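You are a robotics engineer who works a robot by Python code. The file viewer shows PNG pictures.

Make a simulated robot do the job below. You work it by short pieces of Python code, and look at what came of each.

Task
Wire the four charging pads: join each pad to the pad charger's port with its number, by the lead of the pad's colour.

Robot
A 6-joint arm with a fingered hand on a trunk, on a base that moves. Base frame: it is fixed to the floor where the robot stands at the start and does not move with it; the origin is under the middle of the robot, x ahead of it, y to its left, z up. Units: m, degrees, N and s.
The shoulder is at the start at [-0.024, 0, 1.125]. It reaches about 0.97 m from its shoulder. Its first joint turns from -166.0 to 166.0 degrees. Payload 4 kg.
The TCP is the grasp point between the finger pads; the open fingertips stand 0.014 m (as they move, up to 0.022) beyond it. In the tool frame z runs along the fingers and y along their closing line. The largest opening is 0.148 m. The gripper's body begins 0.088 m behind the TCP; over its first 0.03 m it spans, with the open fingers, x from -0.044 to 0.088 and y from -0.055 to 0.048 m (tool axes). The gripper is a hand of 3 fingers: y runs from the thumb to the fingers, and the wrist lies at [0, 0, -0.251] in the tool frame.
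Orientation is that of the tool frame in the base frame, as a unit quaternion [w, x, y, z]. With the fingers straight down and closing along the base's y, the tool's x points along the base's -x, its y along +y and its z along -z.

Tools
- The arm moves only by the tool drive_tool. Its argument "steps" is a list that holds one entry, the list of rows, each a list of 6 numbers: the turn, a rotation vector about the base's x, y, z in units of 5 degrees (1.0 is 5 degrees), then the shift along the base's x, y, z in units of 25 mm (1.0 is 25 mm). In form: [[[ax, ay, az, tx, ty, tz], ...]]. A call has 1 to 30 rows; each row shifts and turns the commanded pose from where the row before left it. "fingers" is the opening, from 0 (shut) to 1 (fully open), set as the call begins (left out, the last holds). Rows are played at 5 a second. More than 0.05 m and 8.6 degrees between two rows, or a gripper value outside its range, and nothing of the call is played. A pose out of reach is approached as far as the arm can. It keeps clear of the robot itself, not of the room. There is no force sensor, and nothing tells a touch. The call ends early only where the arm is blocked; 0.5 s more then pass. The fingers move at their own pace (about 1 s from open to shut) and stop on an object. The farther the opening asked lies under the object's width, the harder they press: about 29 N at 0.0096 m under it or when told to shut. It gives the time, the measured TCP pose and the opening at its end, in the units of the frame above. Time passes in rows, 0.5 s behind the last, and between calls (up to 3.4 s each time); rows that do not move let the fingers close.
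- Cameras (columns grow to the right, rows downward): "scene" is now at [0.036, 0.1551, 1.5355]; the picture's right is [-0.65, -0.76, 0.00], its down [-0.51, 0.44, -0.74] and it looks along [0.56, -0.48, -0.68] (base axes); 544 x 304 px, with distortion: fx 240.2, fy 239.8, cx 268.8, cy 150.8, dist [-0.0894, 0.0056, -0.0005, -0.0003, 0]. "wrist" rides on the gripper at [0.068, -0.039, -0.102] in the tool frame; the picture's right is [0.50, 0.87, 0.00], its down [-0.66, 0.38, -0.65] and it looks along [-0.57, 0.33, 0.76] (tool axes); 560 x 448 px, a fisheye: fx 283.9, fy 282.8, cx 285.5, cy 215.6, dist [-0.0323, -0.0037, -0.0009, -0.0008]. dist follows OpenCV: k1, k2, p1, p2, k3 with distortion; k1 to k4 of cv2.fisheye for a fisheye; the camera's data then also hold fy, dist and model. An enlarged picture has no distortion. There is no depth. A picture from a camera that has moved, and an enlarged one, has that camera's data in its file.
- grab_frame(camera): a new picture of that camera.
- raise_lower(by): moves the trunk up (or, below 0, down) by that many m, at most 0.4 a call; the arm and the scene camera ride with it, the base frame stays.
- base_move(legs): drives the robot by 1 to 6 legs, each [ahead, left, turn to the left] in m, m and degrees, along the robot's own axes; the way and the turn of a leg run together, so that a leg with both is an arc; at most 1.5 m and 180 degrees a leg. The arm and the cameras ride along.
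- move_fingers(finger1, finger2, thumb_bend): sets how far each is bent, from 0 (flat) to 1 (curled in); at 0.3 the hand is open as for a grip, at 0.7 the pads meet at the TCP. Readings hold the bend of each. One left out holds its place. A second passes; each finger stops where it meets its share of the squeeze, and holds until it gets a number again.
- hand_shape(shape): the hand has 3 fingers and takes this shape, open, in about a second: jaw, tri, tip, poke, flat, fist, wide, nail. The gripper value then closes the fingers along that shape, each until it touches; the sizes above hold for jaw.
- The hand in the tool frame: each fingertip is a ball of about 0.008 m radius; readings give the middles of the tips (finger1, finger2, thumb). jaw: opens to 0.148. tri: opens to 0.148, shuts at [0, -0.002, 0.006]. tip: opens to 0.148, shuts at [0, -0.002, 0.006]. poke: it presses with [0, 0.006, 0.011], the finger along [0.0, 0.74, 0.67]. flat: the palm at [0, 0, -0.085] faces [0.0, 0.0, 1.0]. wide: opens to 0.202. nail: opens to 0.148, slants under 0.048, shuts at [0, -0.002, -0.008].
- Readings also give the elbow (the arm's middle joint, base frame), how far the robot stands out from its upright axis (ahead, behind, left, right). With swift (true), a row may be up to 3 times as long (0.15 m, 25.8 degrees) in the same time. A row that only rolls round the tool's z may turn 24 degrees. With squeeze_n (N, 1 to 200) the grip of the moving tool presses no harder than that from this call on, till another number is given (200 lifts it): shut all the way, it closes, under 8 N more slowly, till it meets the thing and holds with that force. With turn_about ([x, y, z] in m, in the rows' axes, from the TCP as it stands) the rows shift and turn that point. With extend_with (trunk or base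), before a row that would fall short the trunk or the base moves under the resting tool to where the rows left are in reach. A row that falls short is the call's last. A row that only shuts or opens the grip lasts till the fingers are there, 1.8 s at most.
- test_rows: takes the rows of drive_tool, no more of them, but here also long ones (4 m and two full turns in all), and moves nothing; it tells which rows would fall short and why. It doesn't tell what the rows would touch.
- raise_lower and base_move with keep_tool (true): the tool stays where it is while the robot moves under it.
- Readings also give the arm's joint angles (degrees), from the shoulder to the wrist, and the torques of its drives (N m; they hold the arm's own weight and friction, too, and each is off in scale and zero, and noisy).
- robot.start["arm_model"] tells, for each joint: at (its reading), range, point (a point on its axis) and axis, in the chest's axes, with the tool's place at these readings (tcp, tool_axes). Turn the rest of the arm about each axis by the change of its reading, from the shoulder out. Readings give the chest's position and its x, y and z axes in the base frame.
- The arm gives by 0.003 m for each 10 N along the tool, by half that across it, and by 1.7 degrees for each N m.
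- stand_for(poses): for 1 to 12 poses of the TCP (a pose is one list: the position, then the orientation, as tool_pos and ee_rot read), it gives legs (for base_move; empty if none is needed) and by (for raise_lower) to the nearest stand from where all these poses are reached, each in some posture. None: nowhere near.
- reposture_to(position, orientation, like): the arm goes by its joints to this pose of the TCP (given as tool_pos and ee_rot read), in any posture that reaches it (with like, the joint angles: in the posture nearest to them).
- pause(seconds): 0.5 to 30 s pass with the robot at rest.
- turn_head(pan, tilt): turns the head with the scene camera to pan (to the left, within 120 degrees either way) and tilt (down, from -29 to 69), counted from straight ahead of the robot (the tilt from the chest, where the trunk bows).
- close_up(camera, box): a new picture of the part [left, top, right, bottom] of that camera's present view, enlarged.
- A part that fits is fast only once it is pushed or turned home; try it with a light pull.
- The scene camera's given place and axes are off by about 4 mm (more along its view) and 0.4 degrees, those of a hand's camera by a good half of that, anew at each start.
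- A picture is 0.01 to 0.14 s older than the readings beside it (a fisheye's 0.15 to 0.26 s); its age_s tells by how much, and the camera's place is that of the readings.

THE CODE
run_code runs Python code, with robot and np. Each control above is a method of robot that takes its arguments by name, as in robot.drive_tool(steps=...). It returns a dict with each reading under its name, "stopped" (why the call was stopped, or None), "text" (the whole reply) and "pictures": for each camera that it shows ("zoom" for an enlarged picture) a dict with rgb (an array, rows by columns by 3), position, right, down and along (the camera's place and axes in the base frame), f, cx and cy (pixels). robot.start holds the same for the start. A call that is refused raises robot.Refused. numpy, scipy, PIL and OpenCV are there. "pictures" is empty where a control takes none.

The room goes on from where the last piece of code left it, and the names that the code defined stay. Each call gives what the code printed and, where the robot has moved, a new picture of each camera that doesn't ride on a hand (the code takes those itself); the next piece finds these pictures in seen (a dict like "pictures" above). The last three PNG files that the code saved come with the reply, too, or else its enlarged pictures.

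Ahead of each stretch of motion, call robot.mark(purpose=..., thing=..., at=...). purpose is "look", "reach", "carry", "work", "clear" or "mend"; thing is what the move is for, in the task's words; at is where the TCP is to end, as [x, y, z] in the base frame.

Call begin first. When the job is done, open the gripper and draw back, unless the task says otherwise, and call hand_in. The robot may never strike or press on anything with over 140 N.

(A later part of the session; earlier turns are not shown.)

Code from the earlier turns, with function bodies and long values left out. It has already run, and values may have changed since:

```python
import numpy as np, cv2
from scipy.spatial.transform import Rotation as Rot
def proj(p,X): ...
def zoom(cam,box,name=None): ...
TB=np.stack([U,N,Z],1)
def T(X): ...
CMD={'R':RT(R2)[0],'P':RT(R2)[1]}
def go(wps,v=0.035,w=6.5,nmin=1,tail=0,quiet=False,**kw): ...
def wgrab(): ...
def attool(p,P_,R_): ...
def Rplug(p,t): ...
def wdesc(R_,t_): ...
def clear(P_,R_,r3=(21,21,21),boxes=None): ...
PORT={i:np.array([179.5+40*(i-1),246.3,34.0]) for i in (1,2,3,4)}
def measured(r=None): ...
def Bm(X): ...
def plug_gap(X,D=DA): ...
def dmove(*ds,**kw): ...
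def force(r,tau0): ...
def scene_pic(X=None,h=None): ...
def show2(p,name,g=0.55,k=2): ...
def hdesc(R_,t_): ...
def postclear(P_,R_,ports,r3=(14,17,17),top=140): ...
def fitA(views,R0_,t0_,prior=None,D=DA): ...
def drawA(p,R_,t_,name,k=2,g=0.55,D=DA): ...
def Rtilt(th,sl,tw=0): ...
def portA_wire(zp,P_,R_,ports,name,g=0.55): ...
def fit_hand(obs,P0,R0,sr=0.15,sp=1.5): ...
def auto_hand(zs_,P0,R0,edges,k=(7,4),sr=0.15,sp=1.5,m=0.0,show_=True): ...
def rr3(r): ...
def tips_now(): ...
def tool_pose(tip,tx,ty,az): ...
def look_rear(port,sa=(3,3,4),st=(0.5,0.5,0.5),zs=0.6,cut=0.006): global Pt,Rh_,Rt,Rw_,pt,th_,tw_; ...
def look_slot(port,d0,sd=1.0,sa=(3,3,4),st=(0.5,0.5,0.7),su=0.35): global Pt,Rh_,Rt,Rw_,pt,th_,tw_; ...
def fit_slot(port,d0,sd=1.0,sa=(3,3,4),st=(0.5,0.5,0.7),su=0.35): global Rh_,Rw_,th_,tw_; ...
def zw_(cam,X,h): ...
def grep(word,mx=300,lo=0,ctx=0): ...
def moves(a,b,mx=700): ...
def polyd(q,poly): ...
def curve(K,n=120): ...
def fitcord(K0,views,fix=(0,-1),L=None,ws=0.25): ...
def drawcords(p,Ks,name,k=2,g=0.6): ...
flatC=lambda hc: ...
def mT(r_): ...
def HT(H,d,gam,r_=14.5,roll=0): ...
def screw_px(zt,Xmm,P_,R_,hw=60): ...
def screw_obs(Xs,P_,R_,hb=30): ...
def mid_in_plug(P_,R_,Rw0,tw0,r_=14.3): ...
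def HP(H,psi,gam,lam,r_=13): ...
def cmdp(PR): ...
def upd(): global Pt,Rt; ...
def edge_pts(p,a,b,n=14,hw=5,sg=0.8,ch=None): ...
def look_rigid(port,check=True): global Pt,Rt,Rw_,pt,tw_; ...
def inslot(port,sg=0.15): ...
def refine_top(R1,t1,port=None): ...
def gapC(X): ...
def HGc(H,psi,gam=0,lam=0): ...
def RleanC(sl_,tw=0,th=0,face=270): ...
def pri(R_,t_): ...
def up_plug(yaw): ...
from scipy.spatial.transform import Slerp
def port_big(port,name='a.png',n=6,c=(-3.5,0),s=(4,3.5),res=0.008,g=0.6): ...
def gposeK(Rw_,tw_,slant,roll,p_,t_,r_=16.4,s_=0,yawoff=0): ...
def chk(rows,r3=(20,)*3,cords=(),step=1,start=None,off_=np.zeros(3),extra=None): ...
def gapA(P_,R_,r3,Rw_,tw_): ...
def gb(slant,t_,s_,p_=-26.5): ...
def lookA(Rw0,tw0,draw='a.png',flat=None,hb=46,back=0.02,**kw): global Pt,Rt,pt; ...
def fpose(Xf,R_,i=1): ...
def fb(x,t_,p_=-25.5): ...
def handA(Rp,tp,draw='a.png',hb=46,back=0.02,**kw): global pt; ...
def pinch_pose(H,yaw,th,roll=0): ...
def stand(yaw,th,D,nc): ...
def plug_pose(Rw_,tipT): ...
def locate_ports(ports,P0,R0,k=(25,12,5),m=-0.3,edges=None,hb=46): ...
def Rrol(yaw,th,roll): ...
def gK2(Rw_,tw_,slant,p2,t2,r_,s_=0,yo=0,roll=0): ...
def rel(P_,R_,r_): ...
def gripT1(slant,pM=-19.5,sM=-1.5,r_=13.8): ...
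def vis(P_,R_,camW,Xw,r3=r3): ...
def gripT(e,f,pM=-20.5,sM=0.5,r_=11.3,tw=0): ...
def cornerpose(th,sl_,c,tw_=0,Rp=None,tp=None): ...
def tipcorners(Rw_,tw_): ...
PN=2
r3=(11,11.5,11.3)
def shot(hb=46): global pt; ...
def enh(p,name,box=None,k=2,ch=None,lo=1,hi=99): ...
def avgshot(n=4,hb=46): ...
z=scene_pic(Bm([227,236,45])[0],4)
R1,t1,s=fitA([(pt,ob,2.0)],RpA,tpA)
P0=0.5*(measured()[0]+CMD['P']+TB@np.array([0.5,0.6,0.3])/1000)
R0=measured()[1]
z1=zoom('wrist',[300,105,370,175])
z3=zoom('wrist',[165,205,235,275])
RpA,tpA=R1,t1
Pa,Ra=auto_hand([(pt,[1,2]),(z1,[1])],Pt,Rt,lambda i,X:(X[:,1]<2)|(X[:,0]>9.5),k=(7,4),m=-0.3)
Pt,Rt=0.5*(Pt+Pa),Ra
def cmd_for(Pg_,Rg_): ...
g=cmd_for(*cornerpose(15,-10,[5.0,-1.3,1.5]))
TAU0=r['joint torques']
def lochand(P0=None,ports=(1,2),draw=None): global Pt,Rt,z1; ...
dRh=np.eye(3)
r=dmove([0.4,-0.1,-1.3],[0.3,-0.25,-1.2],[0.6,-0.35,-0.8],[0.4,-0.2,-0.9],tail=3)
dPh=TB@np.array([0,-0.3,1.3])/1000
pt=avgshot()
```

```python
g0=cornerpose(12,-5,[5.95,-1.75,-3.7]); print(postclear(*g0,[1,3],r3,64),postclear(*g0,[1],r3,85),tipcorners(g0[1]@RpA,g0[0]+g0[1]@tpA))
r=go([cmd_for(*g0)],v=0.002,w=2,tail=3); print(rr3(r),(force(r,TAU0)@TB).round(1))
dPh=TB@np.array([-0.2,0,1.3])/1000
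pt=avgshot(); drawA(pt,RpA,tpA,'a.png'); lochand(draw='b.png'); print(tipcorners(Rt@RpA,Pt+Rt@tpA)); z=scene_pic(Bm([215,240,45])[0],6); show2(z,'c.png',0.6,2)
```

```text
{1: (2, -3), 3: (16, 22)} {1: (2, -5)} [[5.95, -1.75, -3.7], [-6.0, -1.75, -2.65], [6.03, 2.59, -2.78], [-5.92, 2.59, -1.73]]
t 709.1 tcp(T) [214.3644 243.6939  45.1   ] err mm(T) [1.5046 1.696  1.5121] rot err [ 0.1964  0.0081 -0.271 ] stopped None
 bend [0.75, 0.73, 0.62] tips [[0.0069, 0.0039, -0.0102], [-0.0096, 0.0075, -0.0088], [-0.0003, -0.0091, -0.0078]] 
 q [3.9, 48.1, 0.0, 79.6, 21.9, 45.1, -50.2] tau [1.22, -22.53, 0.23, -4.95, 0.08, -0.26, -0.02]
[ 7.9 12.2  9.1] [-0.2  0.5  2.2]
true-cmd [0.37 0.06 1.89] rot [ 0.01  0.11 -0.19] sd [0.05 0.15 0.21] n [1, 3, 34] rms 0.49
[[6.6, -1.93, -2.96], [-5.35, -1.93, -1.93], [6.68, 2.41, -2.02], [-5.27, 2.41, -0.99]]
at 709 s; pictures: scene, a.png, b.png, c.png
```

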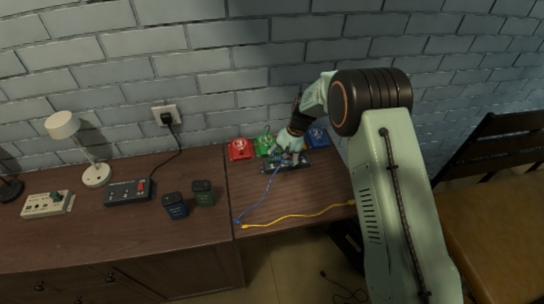

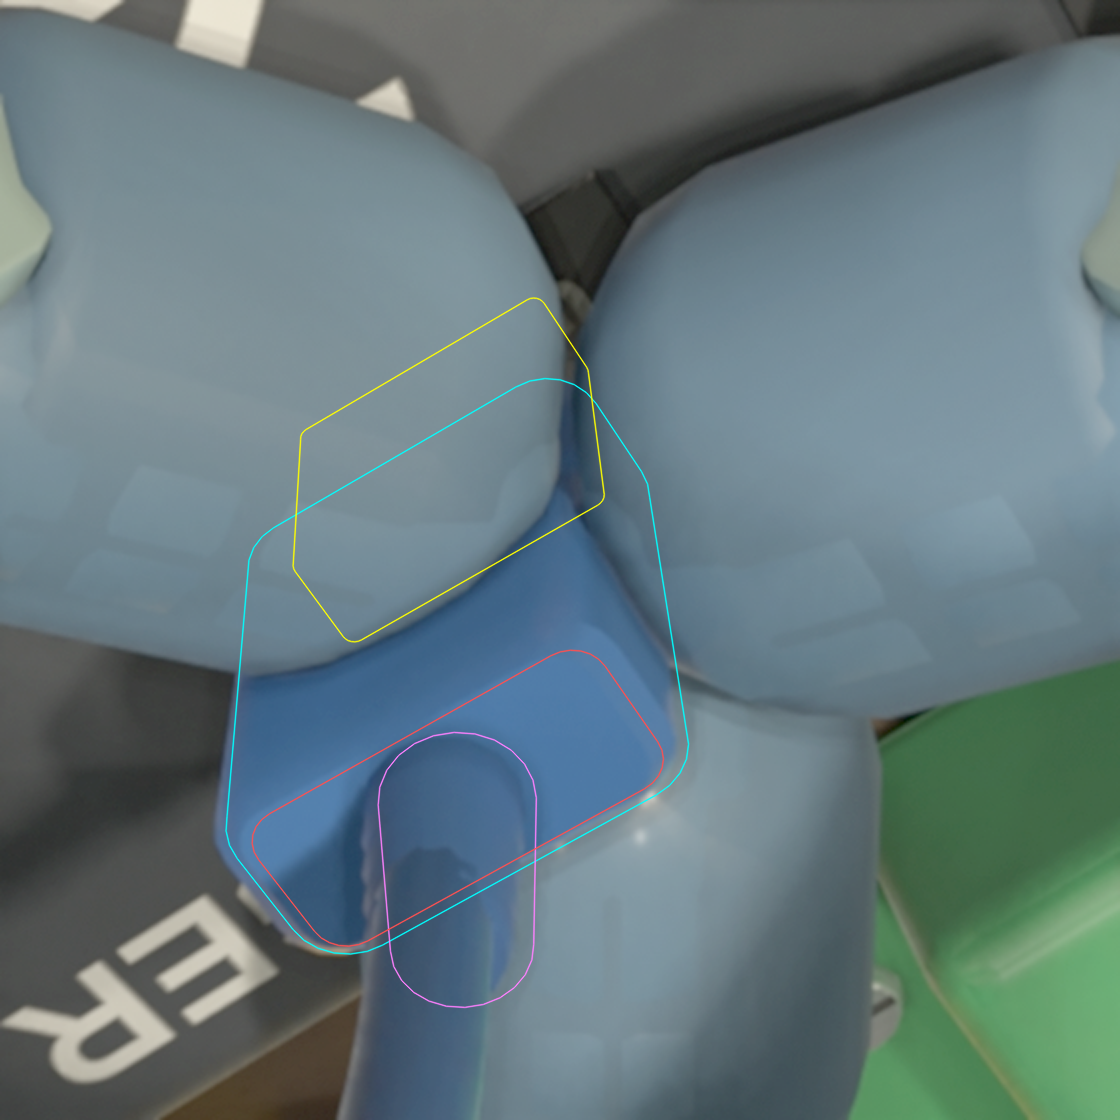

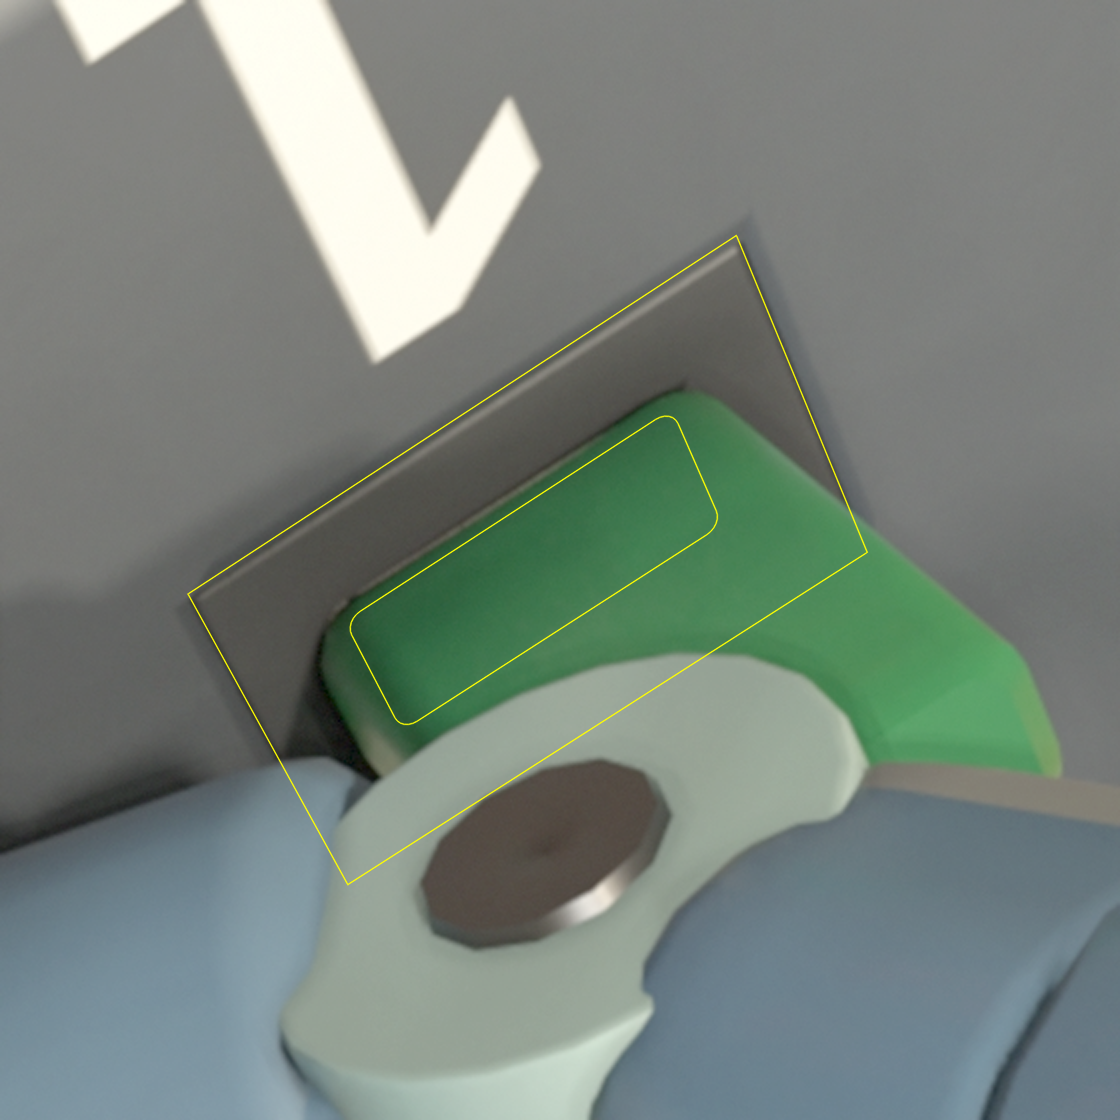

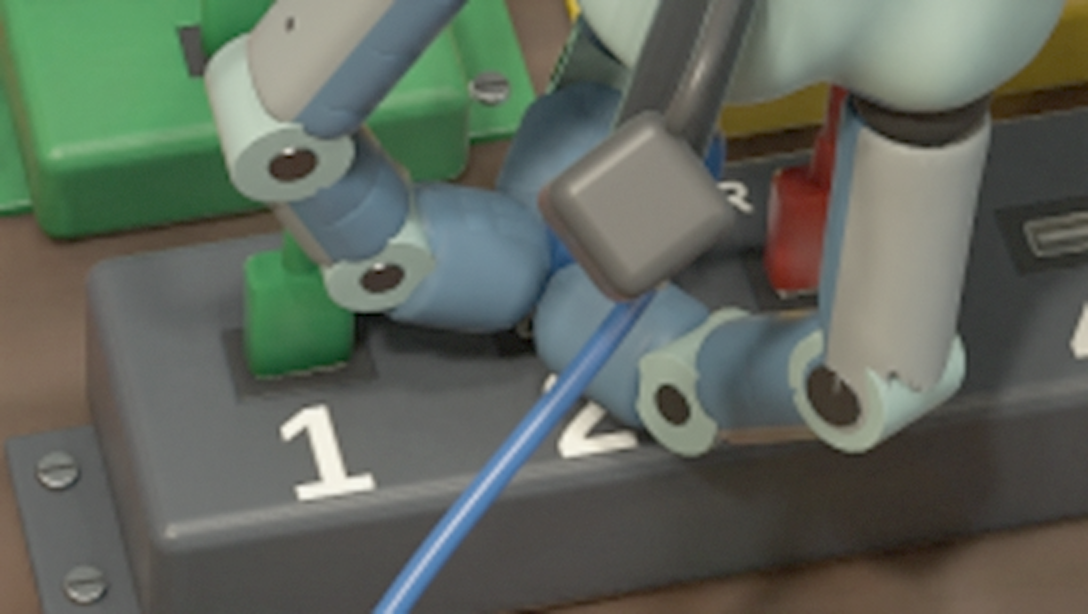

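```python
def spin(Rp,tp,rv,p_=-22):
    c=tp+Rp[:,2]*p_/1000; R_=Rp@Rot.from_rotvec(np.radians(rv)).as_matrix(); return R_,c-R_[:,2]*p_/1000
Rp0,tp0=spin(RpA,tpA,[0,1.7,0]); drawA(pt,Rp0,tp0,'a.png'); print(hdesc(Rp0,tp0),tipcorners(Rt@Rp0,Pt+Rt@tp0))
azK=147; RpK=Rplug(np.array([0,0,1.]),np.array([np.cos(np.radians(azK)),np.sin(np.radians(azK)),0])); tpK=np.array([-2.6,0.8,-9+22.5])/1000
slp=Slerp([0,1],Rot.from_matrix([Rp0,RpK]))
def inhand(a):
    R_=slp(a).as_matrix(); c=(1-a)*(tp0-Rp0[:,2]*0.0225)+a*(tpK-RpK[:,2]*0.0225); return R_,c+R_[:,2]*0.0225
def tipose(th,sl_,c,Rp,tp,tw_=0):
    Rw_=Rtilt(th,sl_,tw_); R_=Rw_@Rp.T; return Bm(np.array(PORT[PN])+c)[0]-R_@tp,R_
print(wdesc(Rt@Rp0,Pt+Rt@tp0))
for a,th,sl_,c in ((0,12,-6.5,[0.1,0.2,-2.0]),(0.2,11.5,-5.5,[0.1,0.2,-2.4]),(0.4,10,-4,[0.1,0.15,-2.8]),(0.7,7,-2,[0,0.1,-3.5]),(1,3,0,[0,0.1,-4.3])):
    P_,R_=tipose(th,sl_,c,*inhand(a),tw_=2*(a>0)); print(a,(-R_[:,2]@TB).round(2),postclear(P_,R_,[1,3],(11,12,11),64),postclear(P_,R_,[1,3],(11,12,11),85),clear(P_,R_,(11,12,11)).get('charger'),((P_-Pt)@TB*1000).round(1))
```

```text
tool tip [-10.18  -1.47  11.54] axis tilt x -11.73 y 4.10 normal az 118.5 [[5.94, -1.89, -3.07], [-5.98, -1.97, -1.69], [6.02, 2.45, -2.13], [-5.9, 2.37, -0.75]]
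tip [219.52 246.54  32.09] axis [-0.114  0.212 -0.971] (yaw 118.1) top [0.018 0.977 0.212]
0 [ 0.25 -0.04  0.97] {1: (3, -2), 3: (16, 22)} {1: (3, -5), 3: (16, 22)} (8.7, 38) [ 0.   0.1 -0.1]
0.2 [ 0.2  -0.06  0.98] {1: (3, 0), 3: (19, 24)} {1: (3, -1), 3: (19, 24)} (8.0, 38) [ 1.3 -0.6 -0.8]
0.4 [ 0.15 -0.06  0.99] {1: (2, 2), 3: (17, 22)} {1: (2, 2), 3: (17, 22)} (7.8, 38) [ 2.4 -0.7 -1.4]
0.7 [ 0.07 -0.06  1.  ] {1: (3, 6), 3: (12, 17)} {1: (3, 6), 3: (12, 17)} (7.8, 38) [ 4.  -0.3 -2. ]
1 [ 0.   -0.05  1.  ] {1: (5, 9), 3: (7, 11)} {1: (5, 9), 3: (7, 11)} (8.1, 38) [ 5.6  1.  -2.4]
at 709 s; pictures: a.png
```

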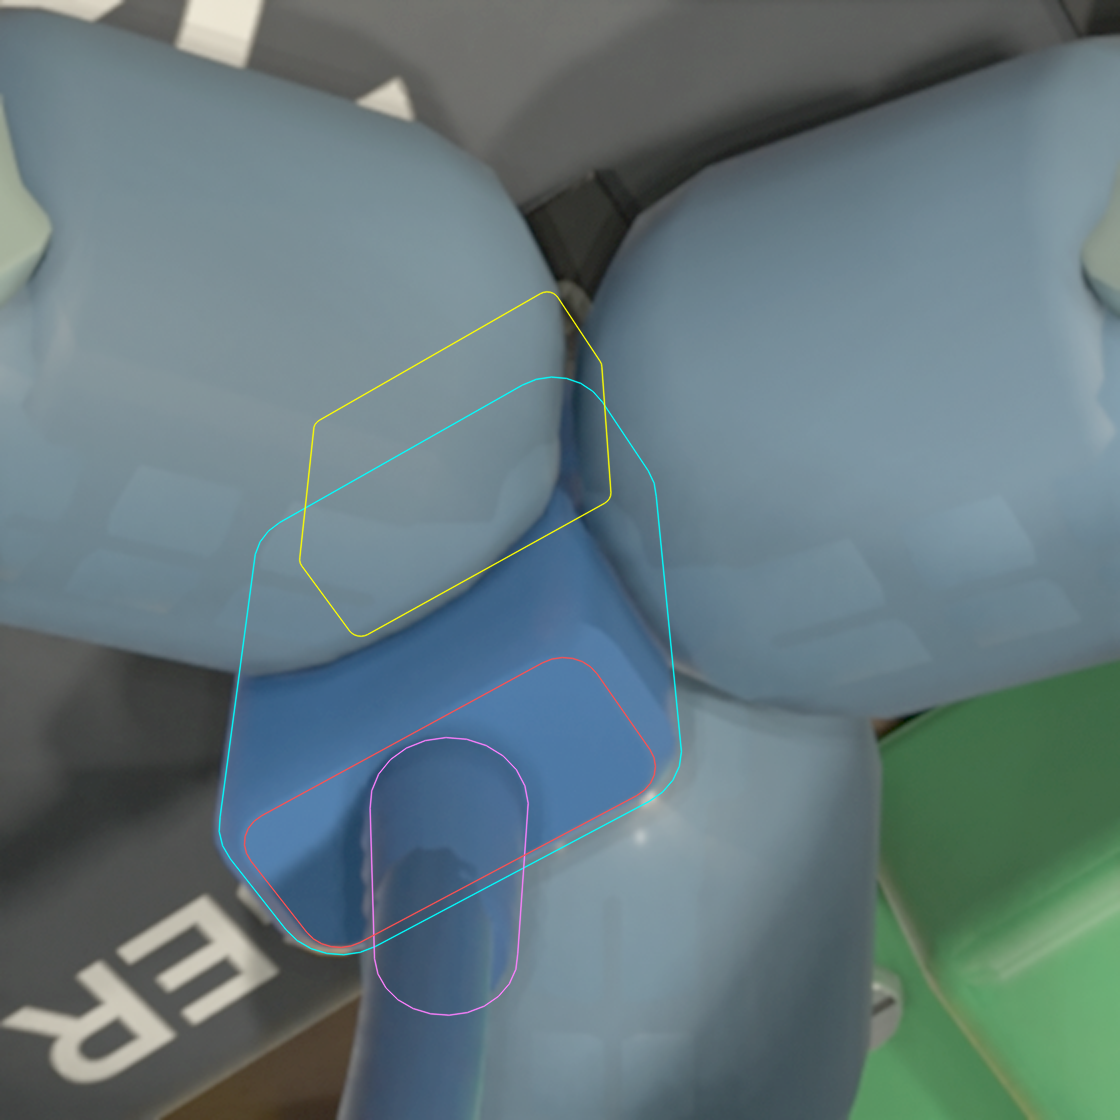

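```python
W=[tipose(th,sl_,c,*inhand(a),tw_=2) for a,th,sl_,c in ((0.2,11.5,-5.5,[0.1,0.2,-2.4]),(0.42,10,-4,[0.1,0.15,-2.9]))]
r=go([cmd_for(*w_) for w_ in W],v=0.002,w=3,tail=3); print(rr3(r),(force(r,TAU0)@TB).round(1))
dPh=TB@np.array([0.3,0,1.8])/1000
pt=avgshot(); drawA(pt,*inhand(0.42),'a.png'); lochand(draw='b.png'); print(tipcorners(Rt@inhand(0.42)[0],Pt+Rt@inhand(0.42)[1])); enh(pt,'c.png',hi=97)
```

```text
t 711.2 tcp(T) [216.9202 242.1747  42.3   ] err mm(T) [1.5588 0.9128 0.211 ] rot err [-0.0268 -0.3229 -0.0976] stopped None
 bend [0.75, 0.73, 0.62] tips [[0.0057, 0.0055, -0.0097], [-0.0087, 0.0059, -0.0089], [-0.0001, -0.0097, -0.0092]] 
 q [1.3, 46.9, 0.0, 81.2, 12.4, 41.6, -54.0] tau [2.82, -21.89, 0.67, -4.65, -0.58, -0.28, -0.09]
[ 7.9 10.5  9.7] [ 0.3 -2.5  3. ]
true-cmd [-0.31  0.16  1.85] rot [-0.   -0.09  0.13] sd [0.11 0.29 0.4 ] n [0, 5, 29] rms 0.74
[[5.57, -1.7, -3.65], [-6.4, -2.21, -2.93], [5.43, 2.67, -2.9], [-6.54, 2.16, -2.19]]
at 711 s; pictures: scene, a.png, b.png, c.png
```

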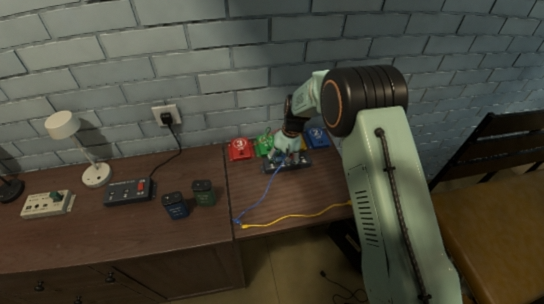

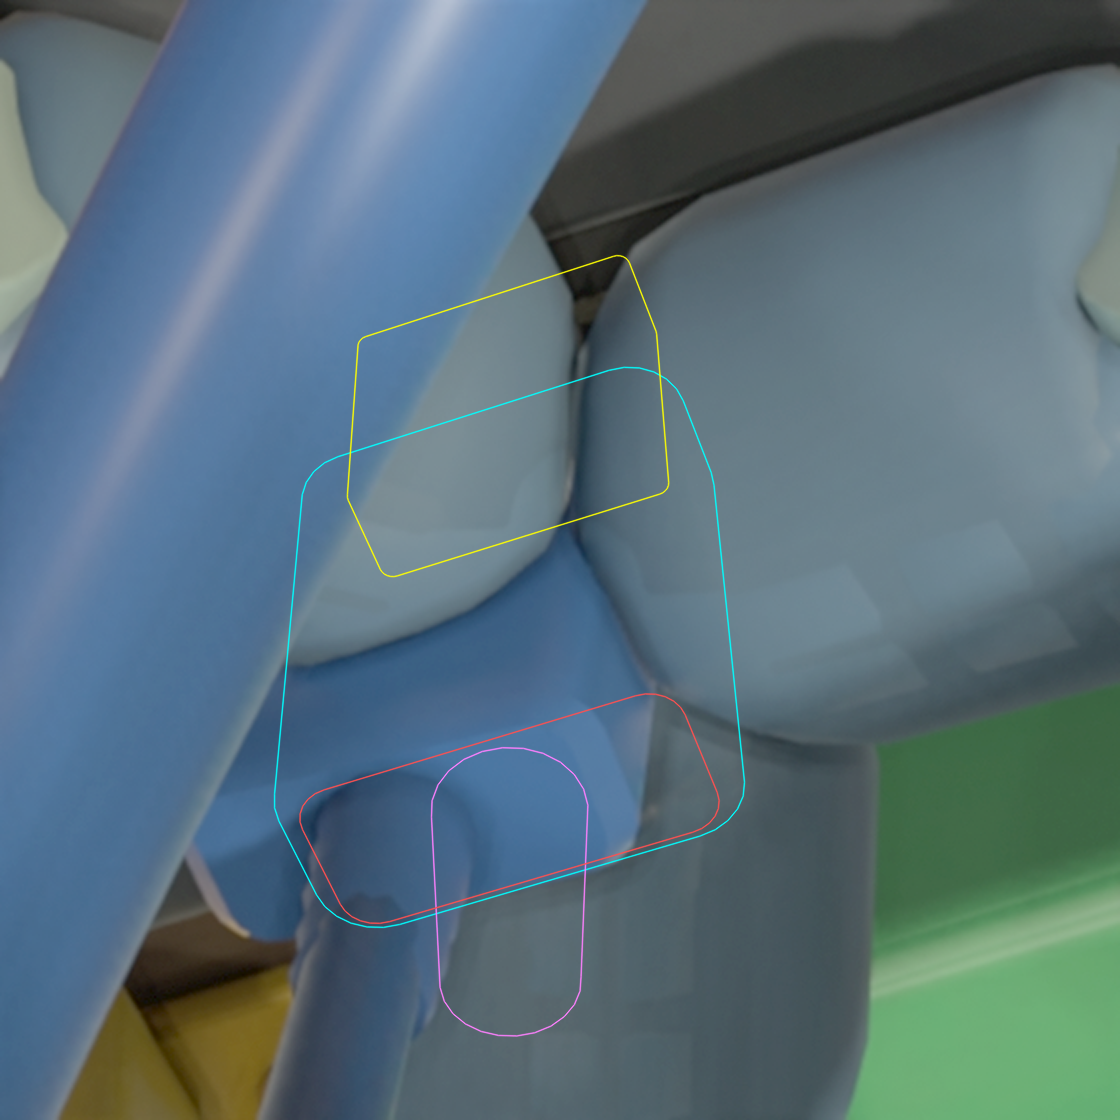

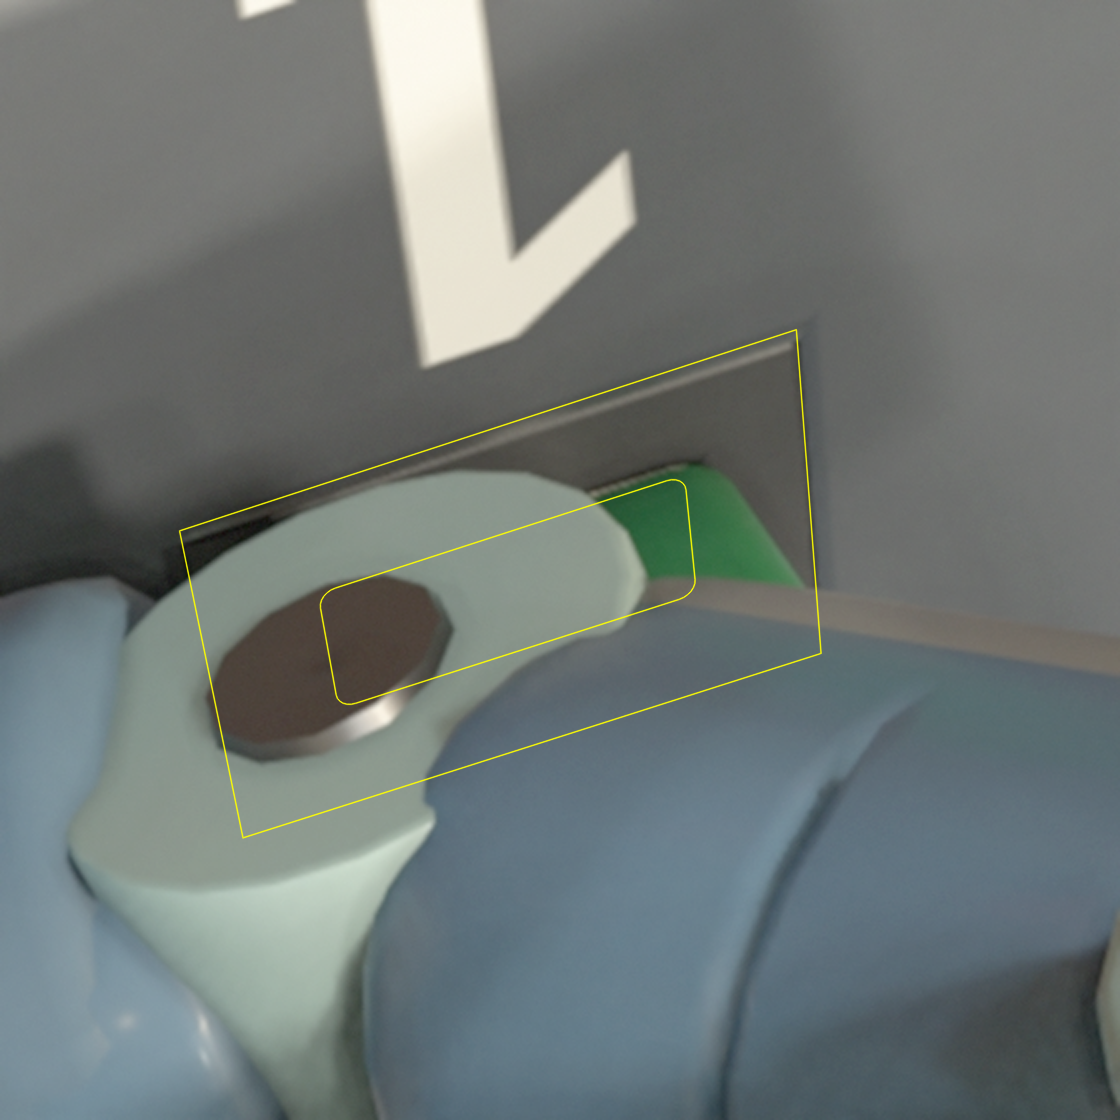

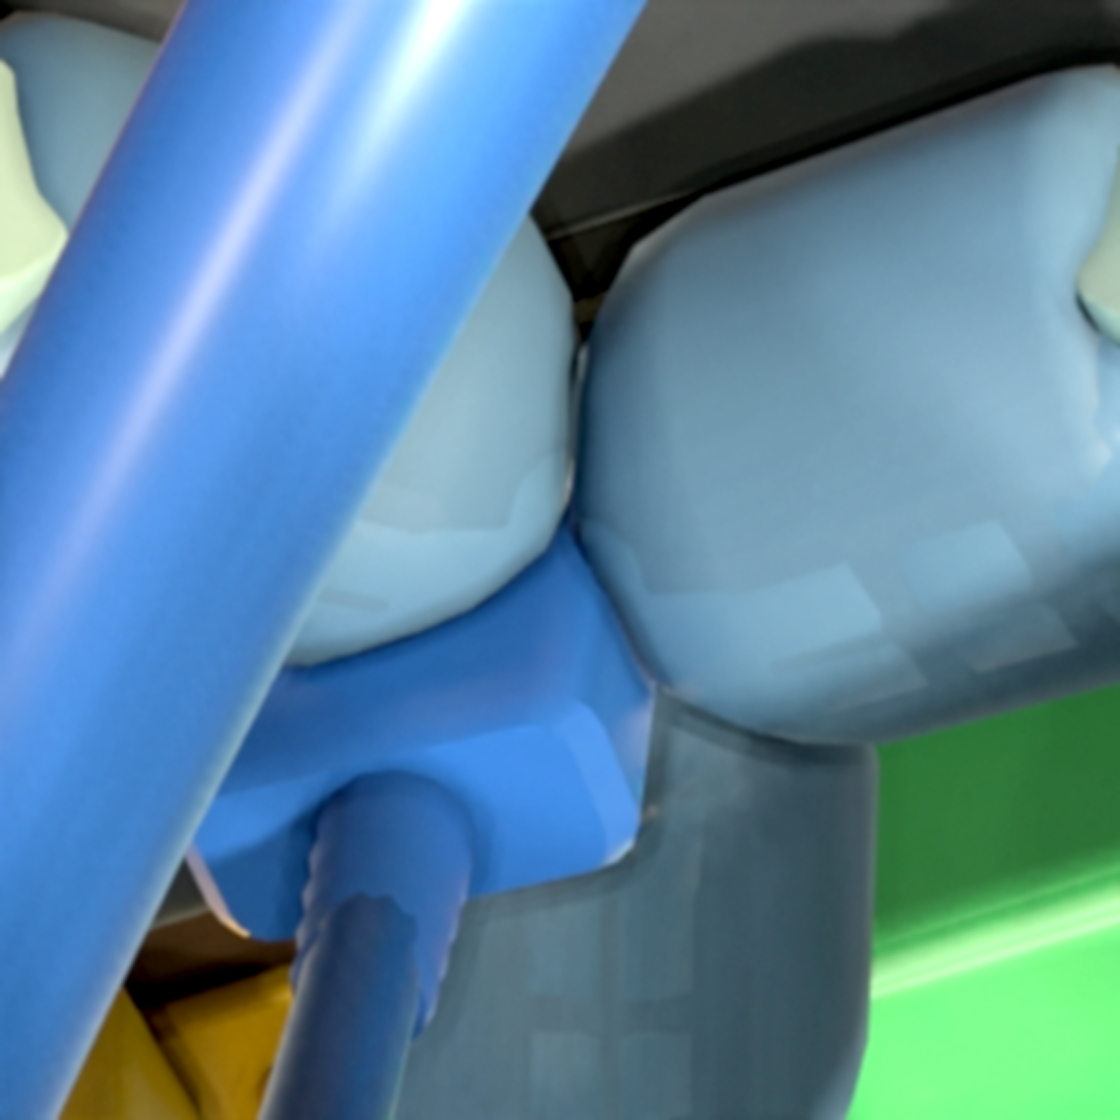

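```python
ob={'body':[(186,860),(215,912),(245,937),(290,941),(470,897),(600,870),(628,855),(641,825),(648,760),(655,690)],'rear':[(235,802),(320,780),(420,752),(530,727),(560,735),(575,760),(605,835),(600,863),(206,868),(238,927)],'rel':[(318,830),(345,785),(395,771),(445,788),(470,850),(458,920),(440,985),(302,930)]}
Ri,ti=inhand(0.42); R1,t1,s=fitA([(pt,ob,2.0)],Ri,ti); print(hdesc(R1,t1),s.sd.round(2),round(s.cost,1)); print(tipcorners(Rt@R1,Pt+Rt@t1),wdesc(Rt@R1,Pt+Rt@t1))
X=(tips_now()-t1)@R1*1000; print(X.round(1).tolist(),plug_gap(X).round(1)); drawA(pt,R1,t1,'a.png')
z=scene_pic(Bm([225,238,45])[0],6); drawA(z,Rt@R1,Pt+Rt@t1,'c.png'); show2(wgrab(),'b.png',0.7,2)
```

```text
tool tip [-6.33 -1.32 10.79] axis tilt x -3.13 y 6.66 normal az 130.1 [1.26 0.68 0.66 0.8  1.22 1.11] 2.8
[[5.54, -2.55, -2.67], [-6.26, -3.4, -0.71], [5.37, 1.81, -1.82], [-6.44, 0.95, 0.14]] tip [219.05 245.5   32.73] axis [-0.174  0.181 -0.968] (yaw 133.8) top [-0.039  0.981  0.191]
[[13.3, 0.4, -20.9], [2.4, 10.6, -19.0], [-0.8, -7.3, -21.4]] [5.6 6.7 3.4]
at 711 s; pictures: scene, a.png, c.png, b.png
```

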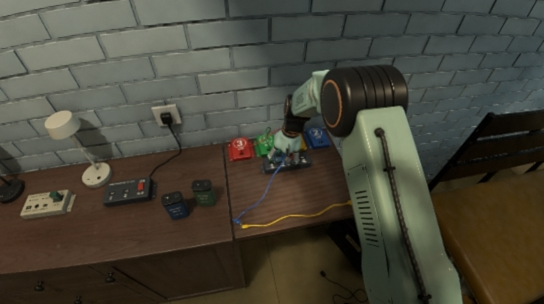

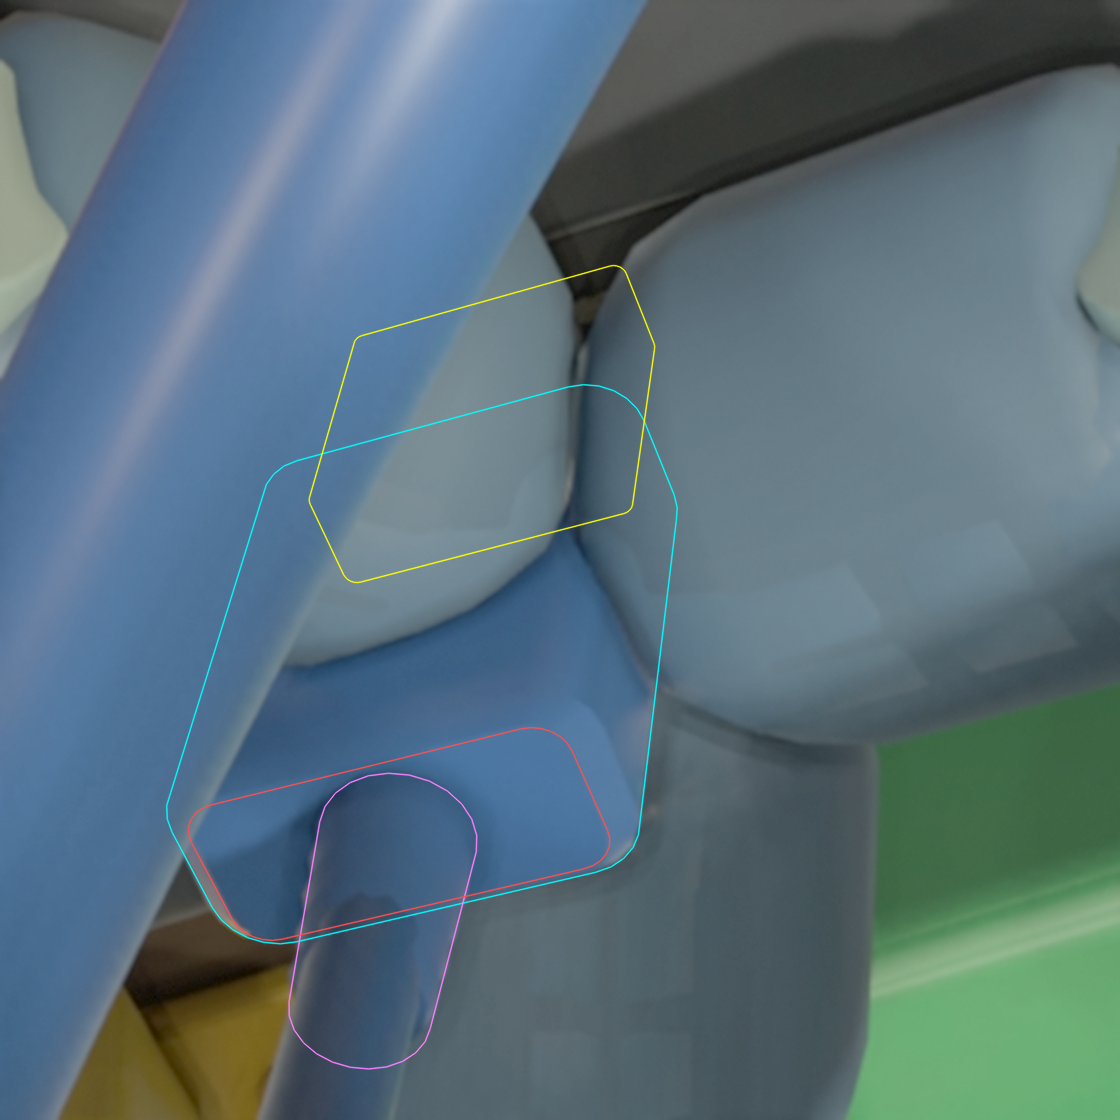

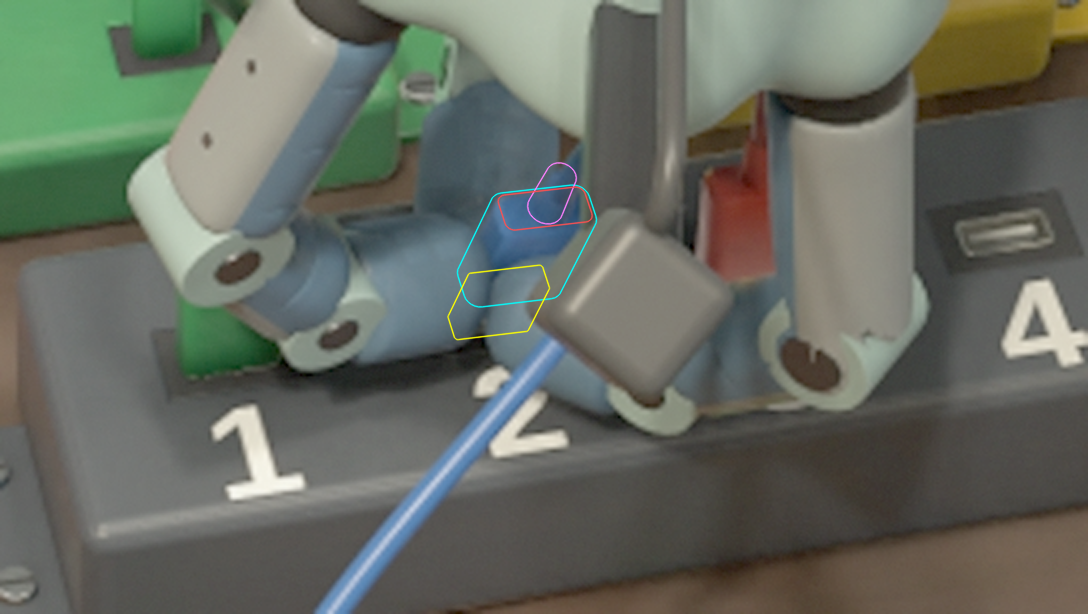

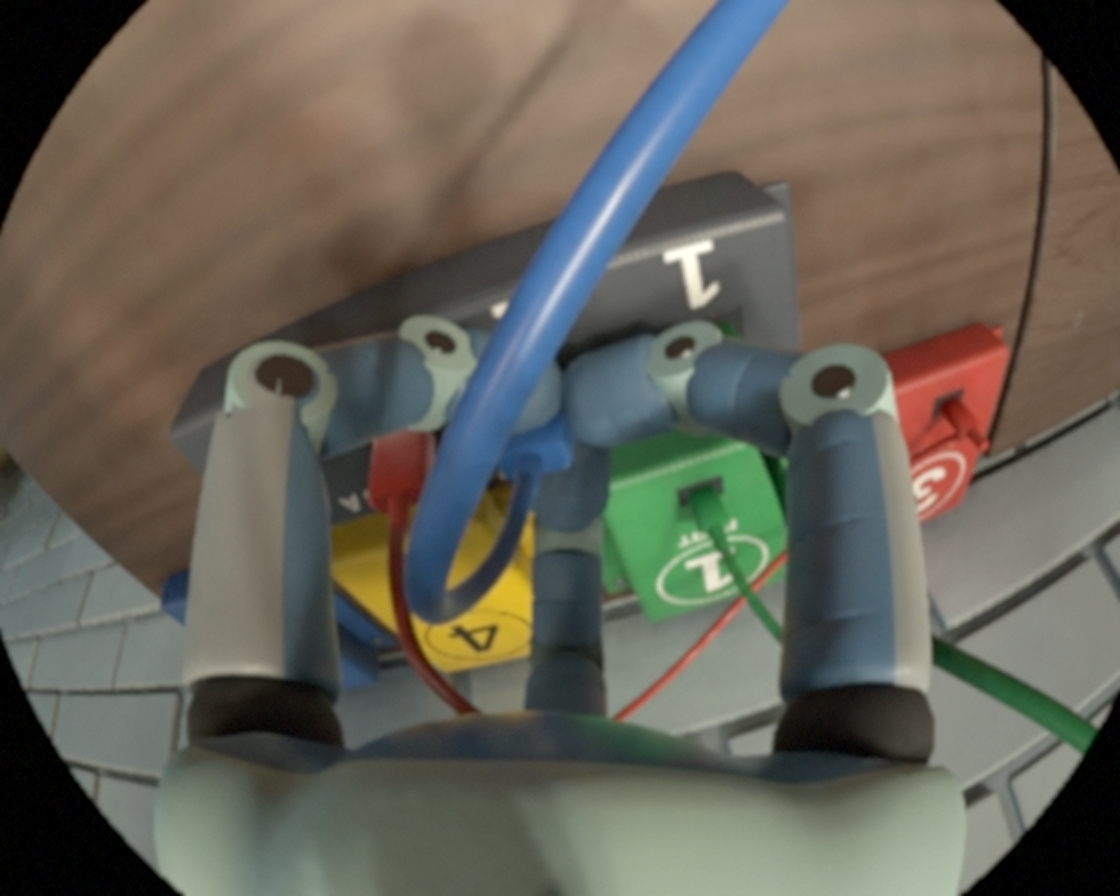

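```python
def fit_in_slot(pt,ob,R0,t0,w=0.35):
    def pr(R_,t_):
        c=T(Pt+Rt@t_)*1000-PORT[PN]; return [(c[0]-0.05)/w,(c[1]-0.1)/w]
    return fitA([(pt,ob,2.0)],R0,t0,prior=pr)
R1,t1,s=fit_in_slot(pt,ob,R1,t1); print(hdesc(R1,t1),s.sd.round(2),round(s.cost,1)); print(tipcorners(Rt@R1,Pt+Rt@t1),wdesc(Rt@R1,Pt+Rt@t1))
RpA,tpA=R1,t1; r3=(9,11,10.5)
print('now',postclear(Pt,Rt,[1,3],r3,64))
for tw_ in (0,8,14):
  Rp,tp=spin(RpA,tpA,[0,0,tw_],-21)
  for th,sl_,d in ((11,-5,2.4),(11,-1,2.8),(7,-1,3.6),(3,0,4.5)):
    P_,R_=tipose(th,sl_,[0,0.1,-d],Rp,tp,3); print(tw_,hdesc(Rp,tp)[-6:],th,sl_,(-R_[:,2]@TB).round(2),postclear(P_,R_,[1,3],r3,64),clear(P_,R_,r3).get('charger'))
```

```text
tool tip [-7.21 -0.97 11.18] axis tilt x -3.99 y 6.95 normal az 130.5 [0.33 0.25 0.34 0.46 0.52 0.99] 3.2
[[5.87, -1.71, -3.05], [-5.96, -2.47, -1.17], [5.74, 2.63, -2.15], [-6.09, 1.88, -0.27]] tip [219.39 246.38  32.34] axis [-0.166  0.195 -0.967] (yaw 130.4) top [-0.03   0.979  0.203]
now {1: (2, 3), 3: (16, 22)}
0  130.5 11 -5 [ 0.06 -0.05  1.  ] {1: (-1, 1), 3: (17, 23)} (7.4, 38)
0  130.5 11 -1 [-0.01 -0.05  1.  ] {1: (-2, 0), 3: (19, 24)} (7.1, 38)
0  130.5 7 -1 [-0.01  0.02  1.  ] {1: (-4, -2), 3: (17, 23)} (6.9, 19)
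0  130.5 3 0 [-0.03  0.08  1.  ] {1: (-6, -4), 3: (16, 22)} (5.4, 19)
8  138.6 11 -5 [ 0.05 -0.06  1.  ] {1: (3, 6), 3: (14, 19)} (7.3, 38)
8  138.6 11 -1 [-0.02 -0.06  1.  ] {1: (2, 5), 3: (15, 21)} (6.9, 0)
8  138.6 7 -1 [-0.03  0.01  1.  ] {1: (1, 3), 3: (14, 19)} (6.7, 0)
8  138.6 3 0 [-0.05  0.08  1.  ] {1: (-1, 1), 3: (13, 18)} (5.4, 19)
14  144.6 11 -5 [ 0.03 -0.06  1.  ] {1: (6, 10), 3: (11, 17)} (7.3, 38)
14  144.6 11 -1 [-0.04 -0.07  1.  ] {1: (6, 9), 3: (13, 18)} (6.6, 0)
14  144.6 7 -1 [-0.04  0.    1.  ] {1: (4, 7), 3: (11, 16)} (6.5, 0)
14  144.6 3 0 [-0.06  0.07  1.  ] {1: (2, 5), 3: (10, 15)} (5.3, 19)
at 711 s; pictures: none, as the robot has not moved
```

```python
W=[tipose(th,sl_,[0,0.1,-d],*spin(RpA,tpA,[0,0,tw_],-21),3.5) for tw_,th,sl_,d in ((2,11,-5,2.4),(5.5,10.5,-3,2.8),(9,9,-2,3.3))]
r=go([cmd_for(*w_) for w_ in W],v=0.002,w=2.5,tail=3); print(rr3(r),(force(r,TAU0)@TB).round(1))
Ri,ti=spin(RpA,tpA,[0,0,9],-21)
dPh=TB@np.array([0,0,1.9])/1000
pt=avgshot(); drawA(pt,Ri,ti,'a.png'); enh(pt,'c.png',hi=97); show2(wgrab(),'b.png',0.7,2)
```

```text
t 713.3 tcp(T) [215.5308 242.2728  41.6   ] err mm(T) [0.9755 1.4635 1.759 ] rot err [ 0.3824 -0.0305 -0.4197] stopped None
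 bend [0.75, 0.73, 0.62] tips [[0.0057, 0.0055, -0.0097], [-0.0102, 0.0067, -0.0087], [-0.0001, -0.0097, -0.0092]] 
 q [-2.2, 47.7, 0.0, 79.2, -0.9, 43.7, -49.7] tau [2.15, -20.8, 0.09, -4.54, -0.27, -0.03, -0.13]
[ 7.9 12.2  9.7] [-0.3 -1.4  3.3]
at 713 s; pictures: scene, a.png, c.png, b.png
```

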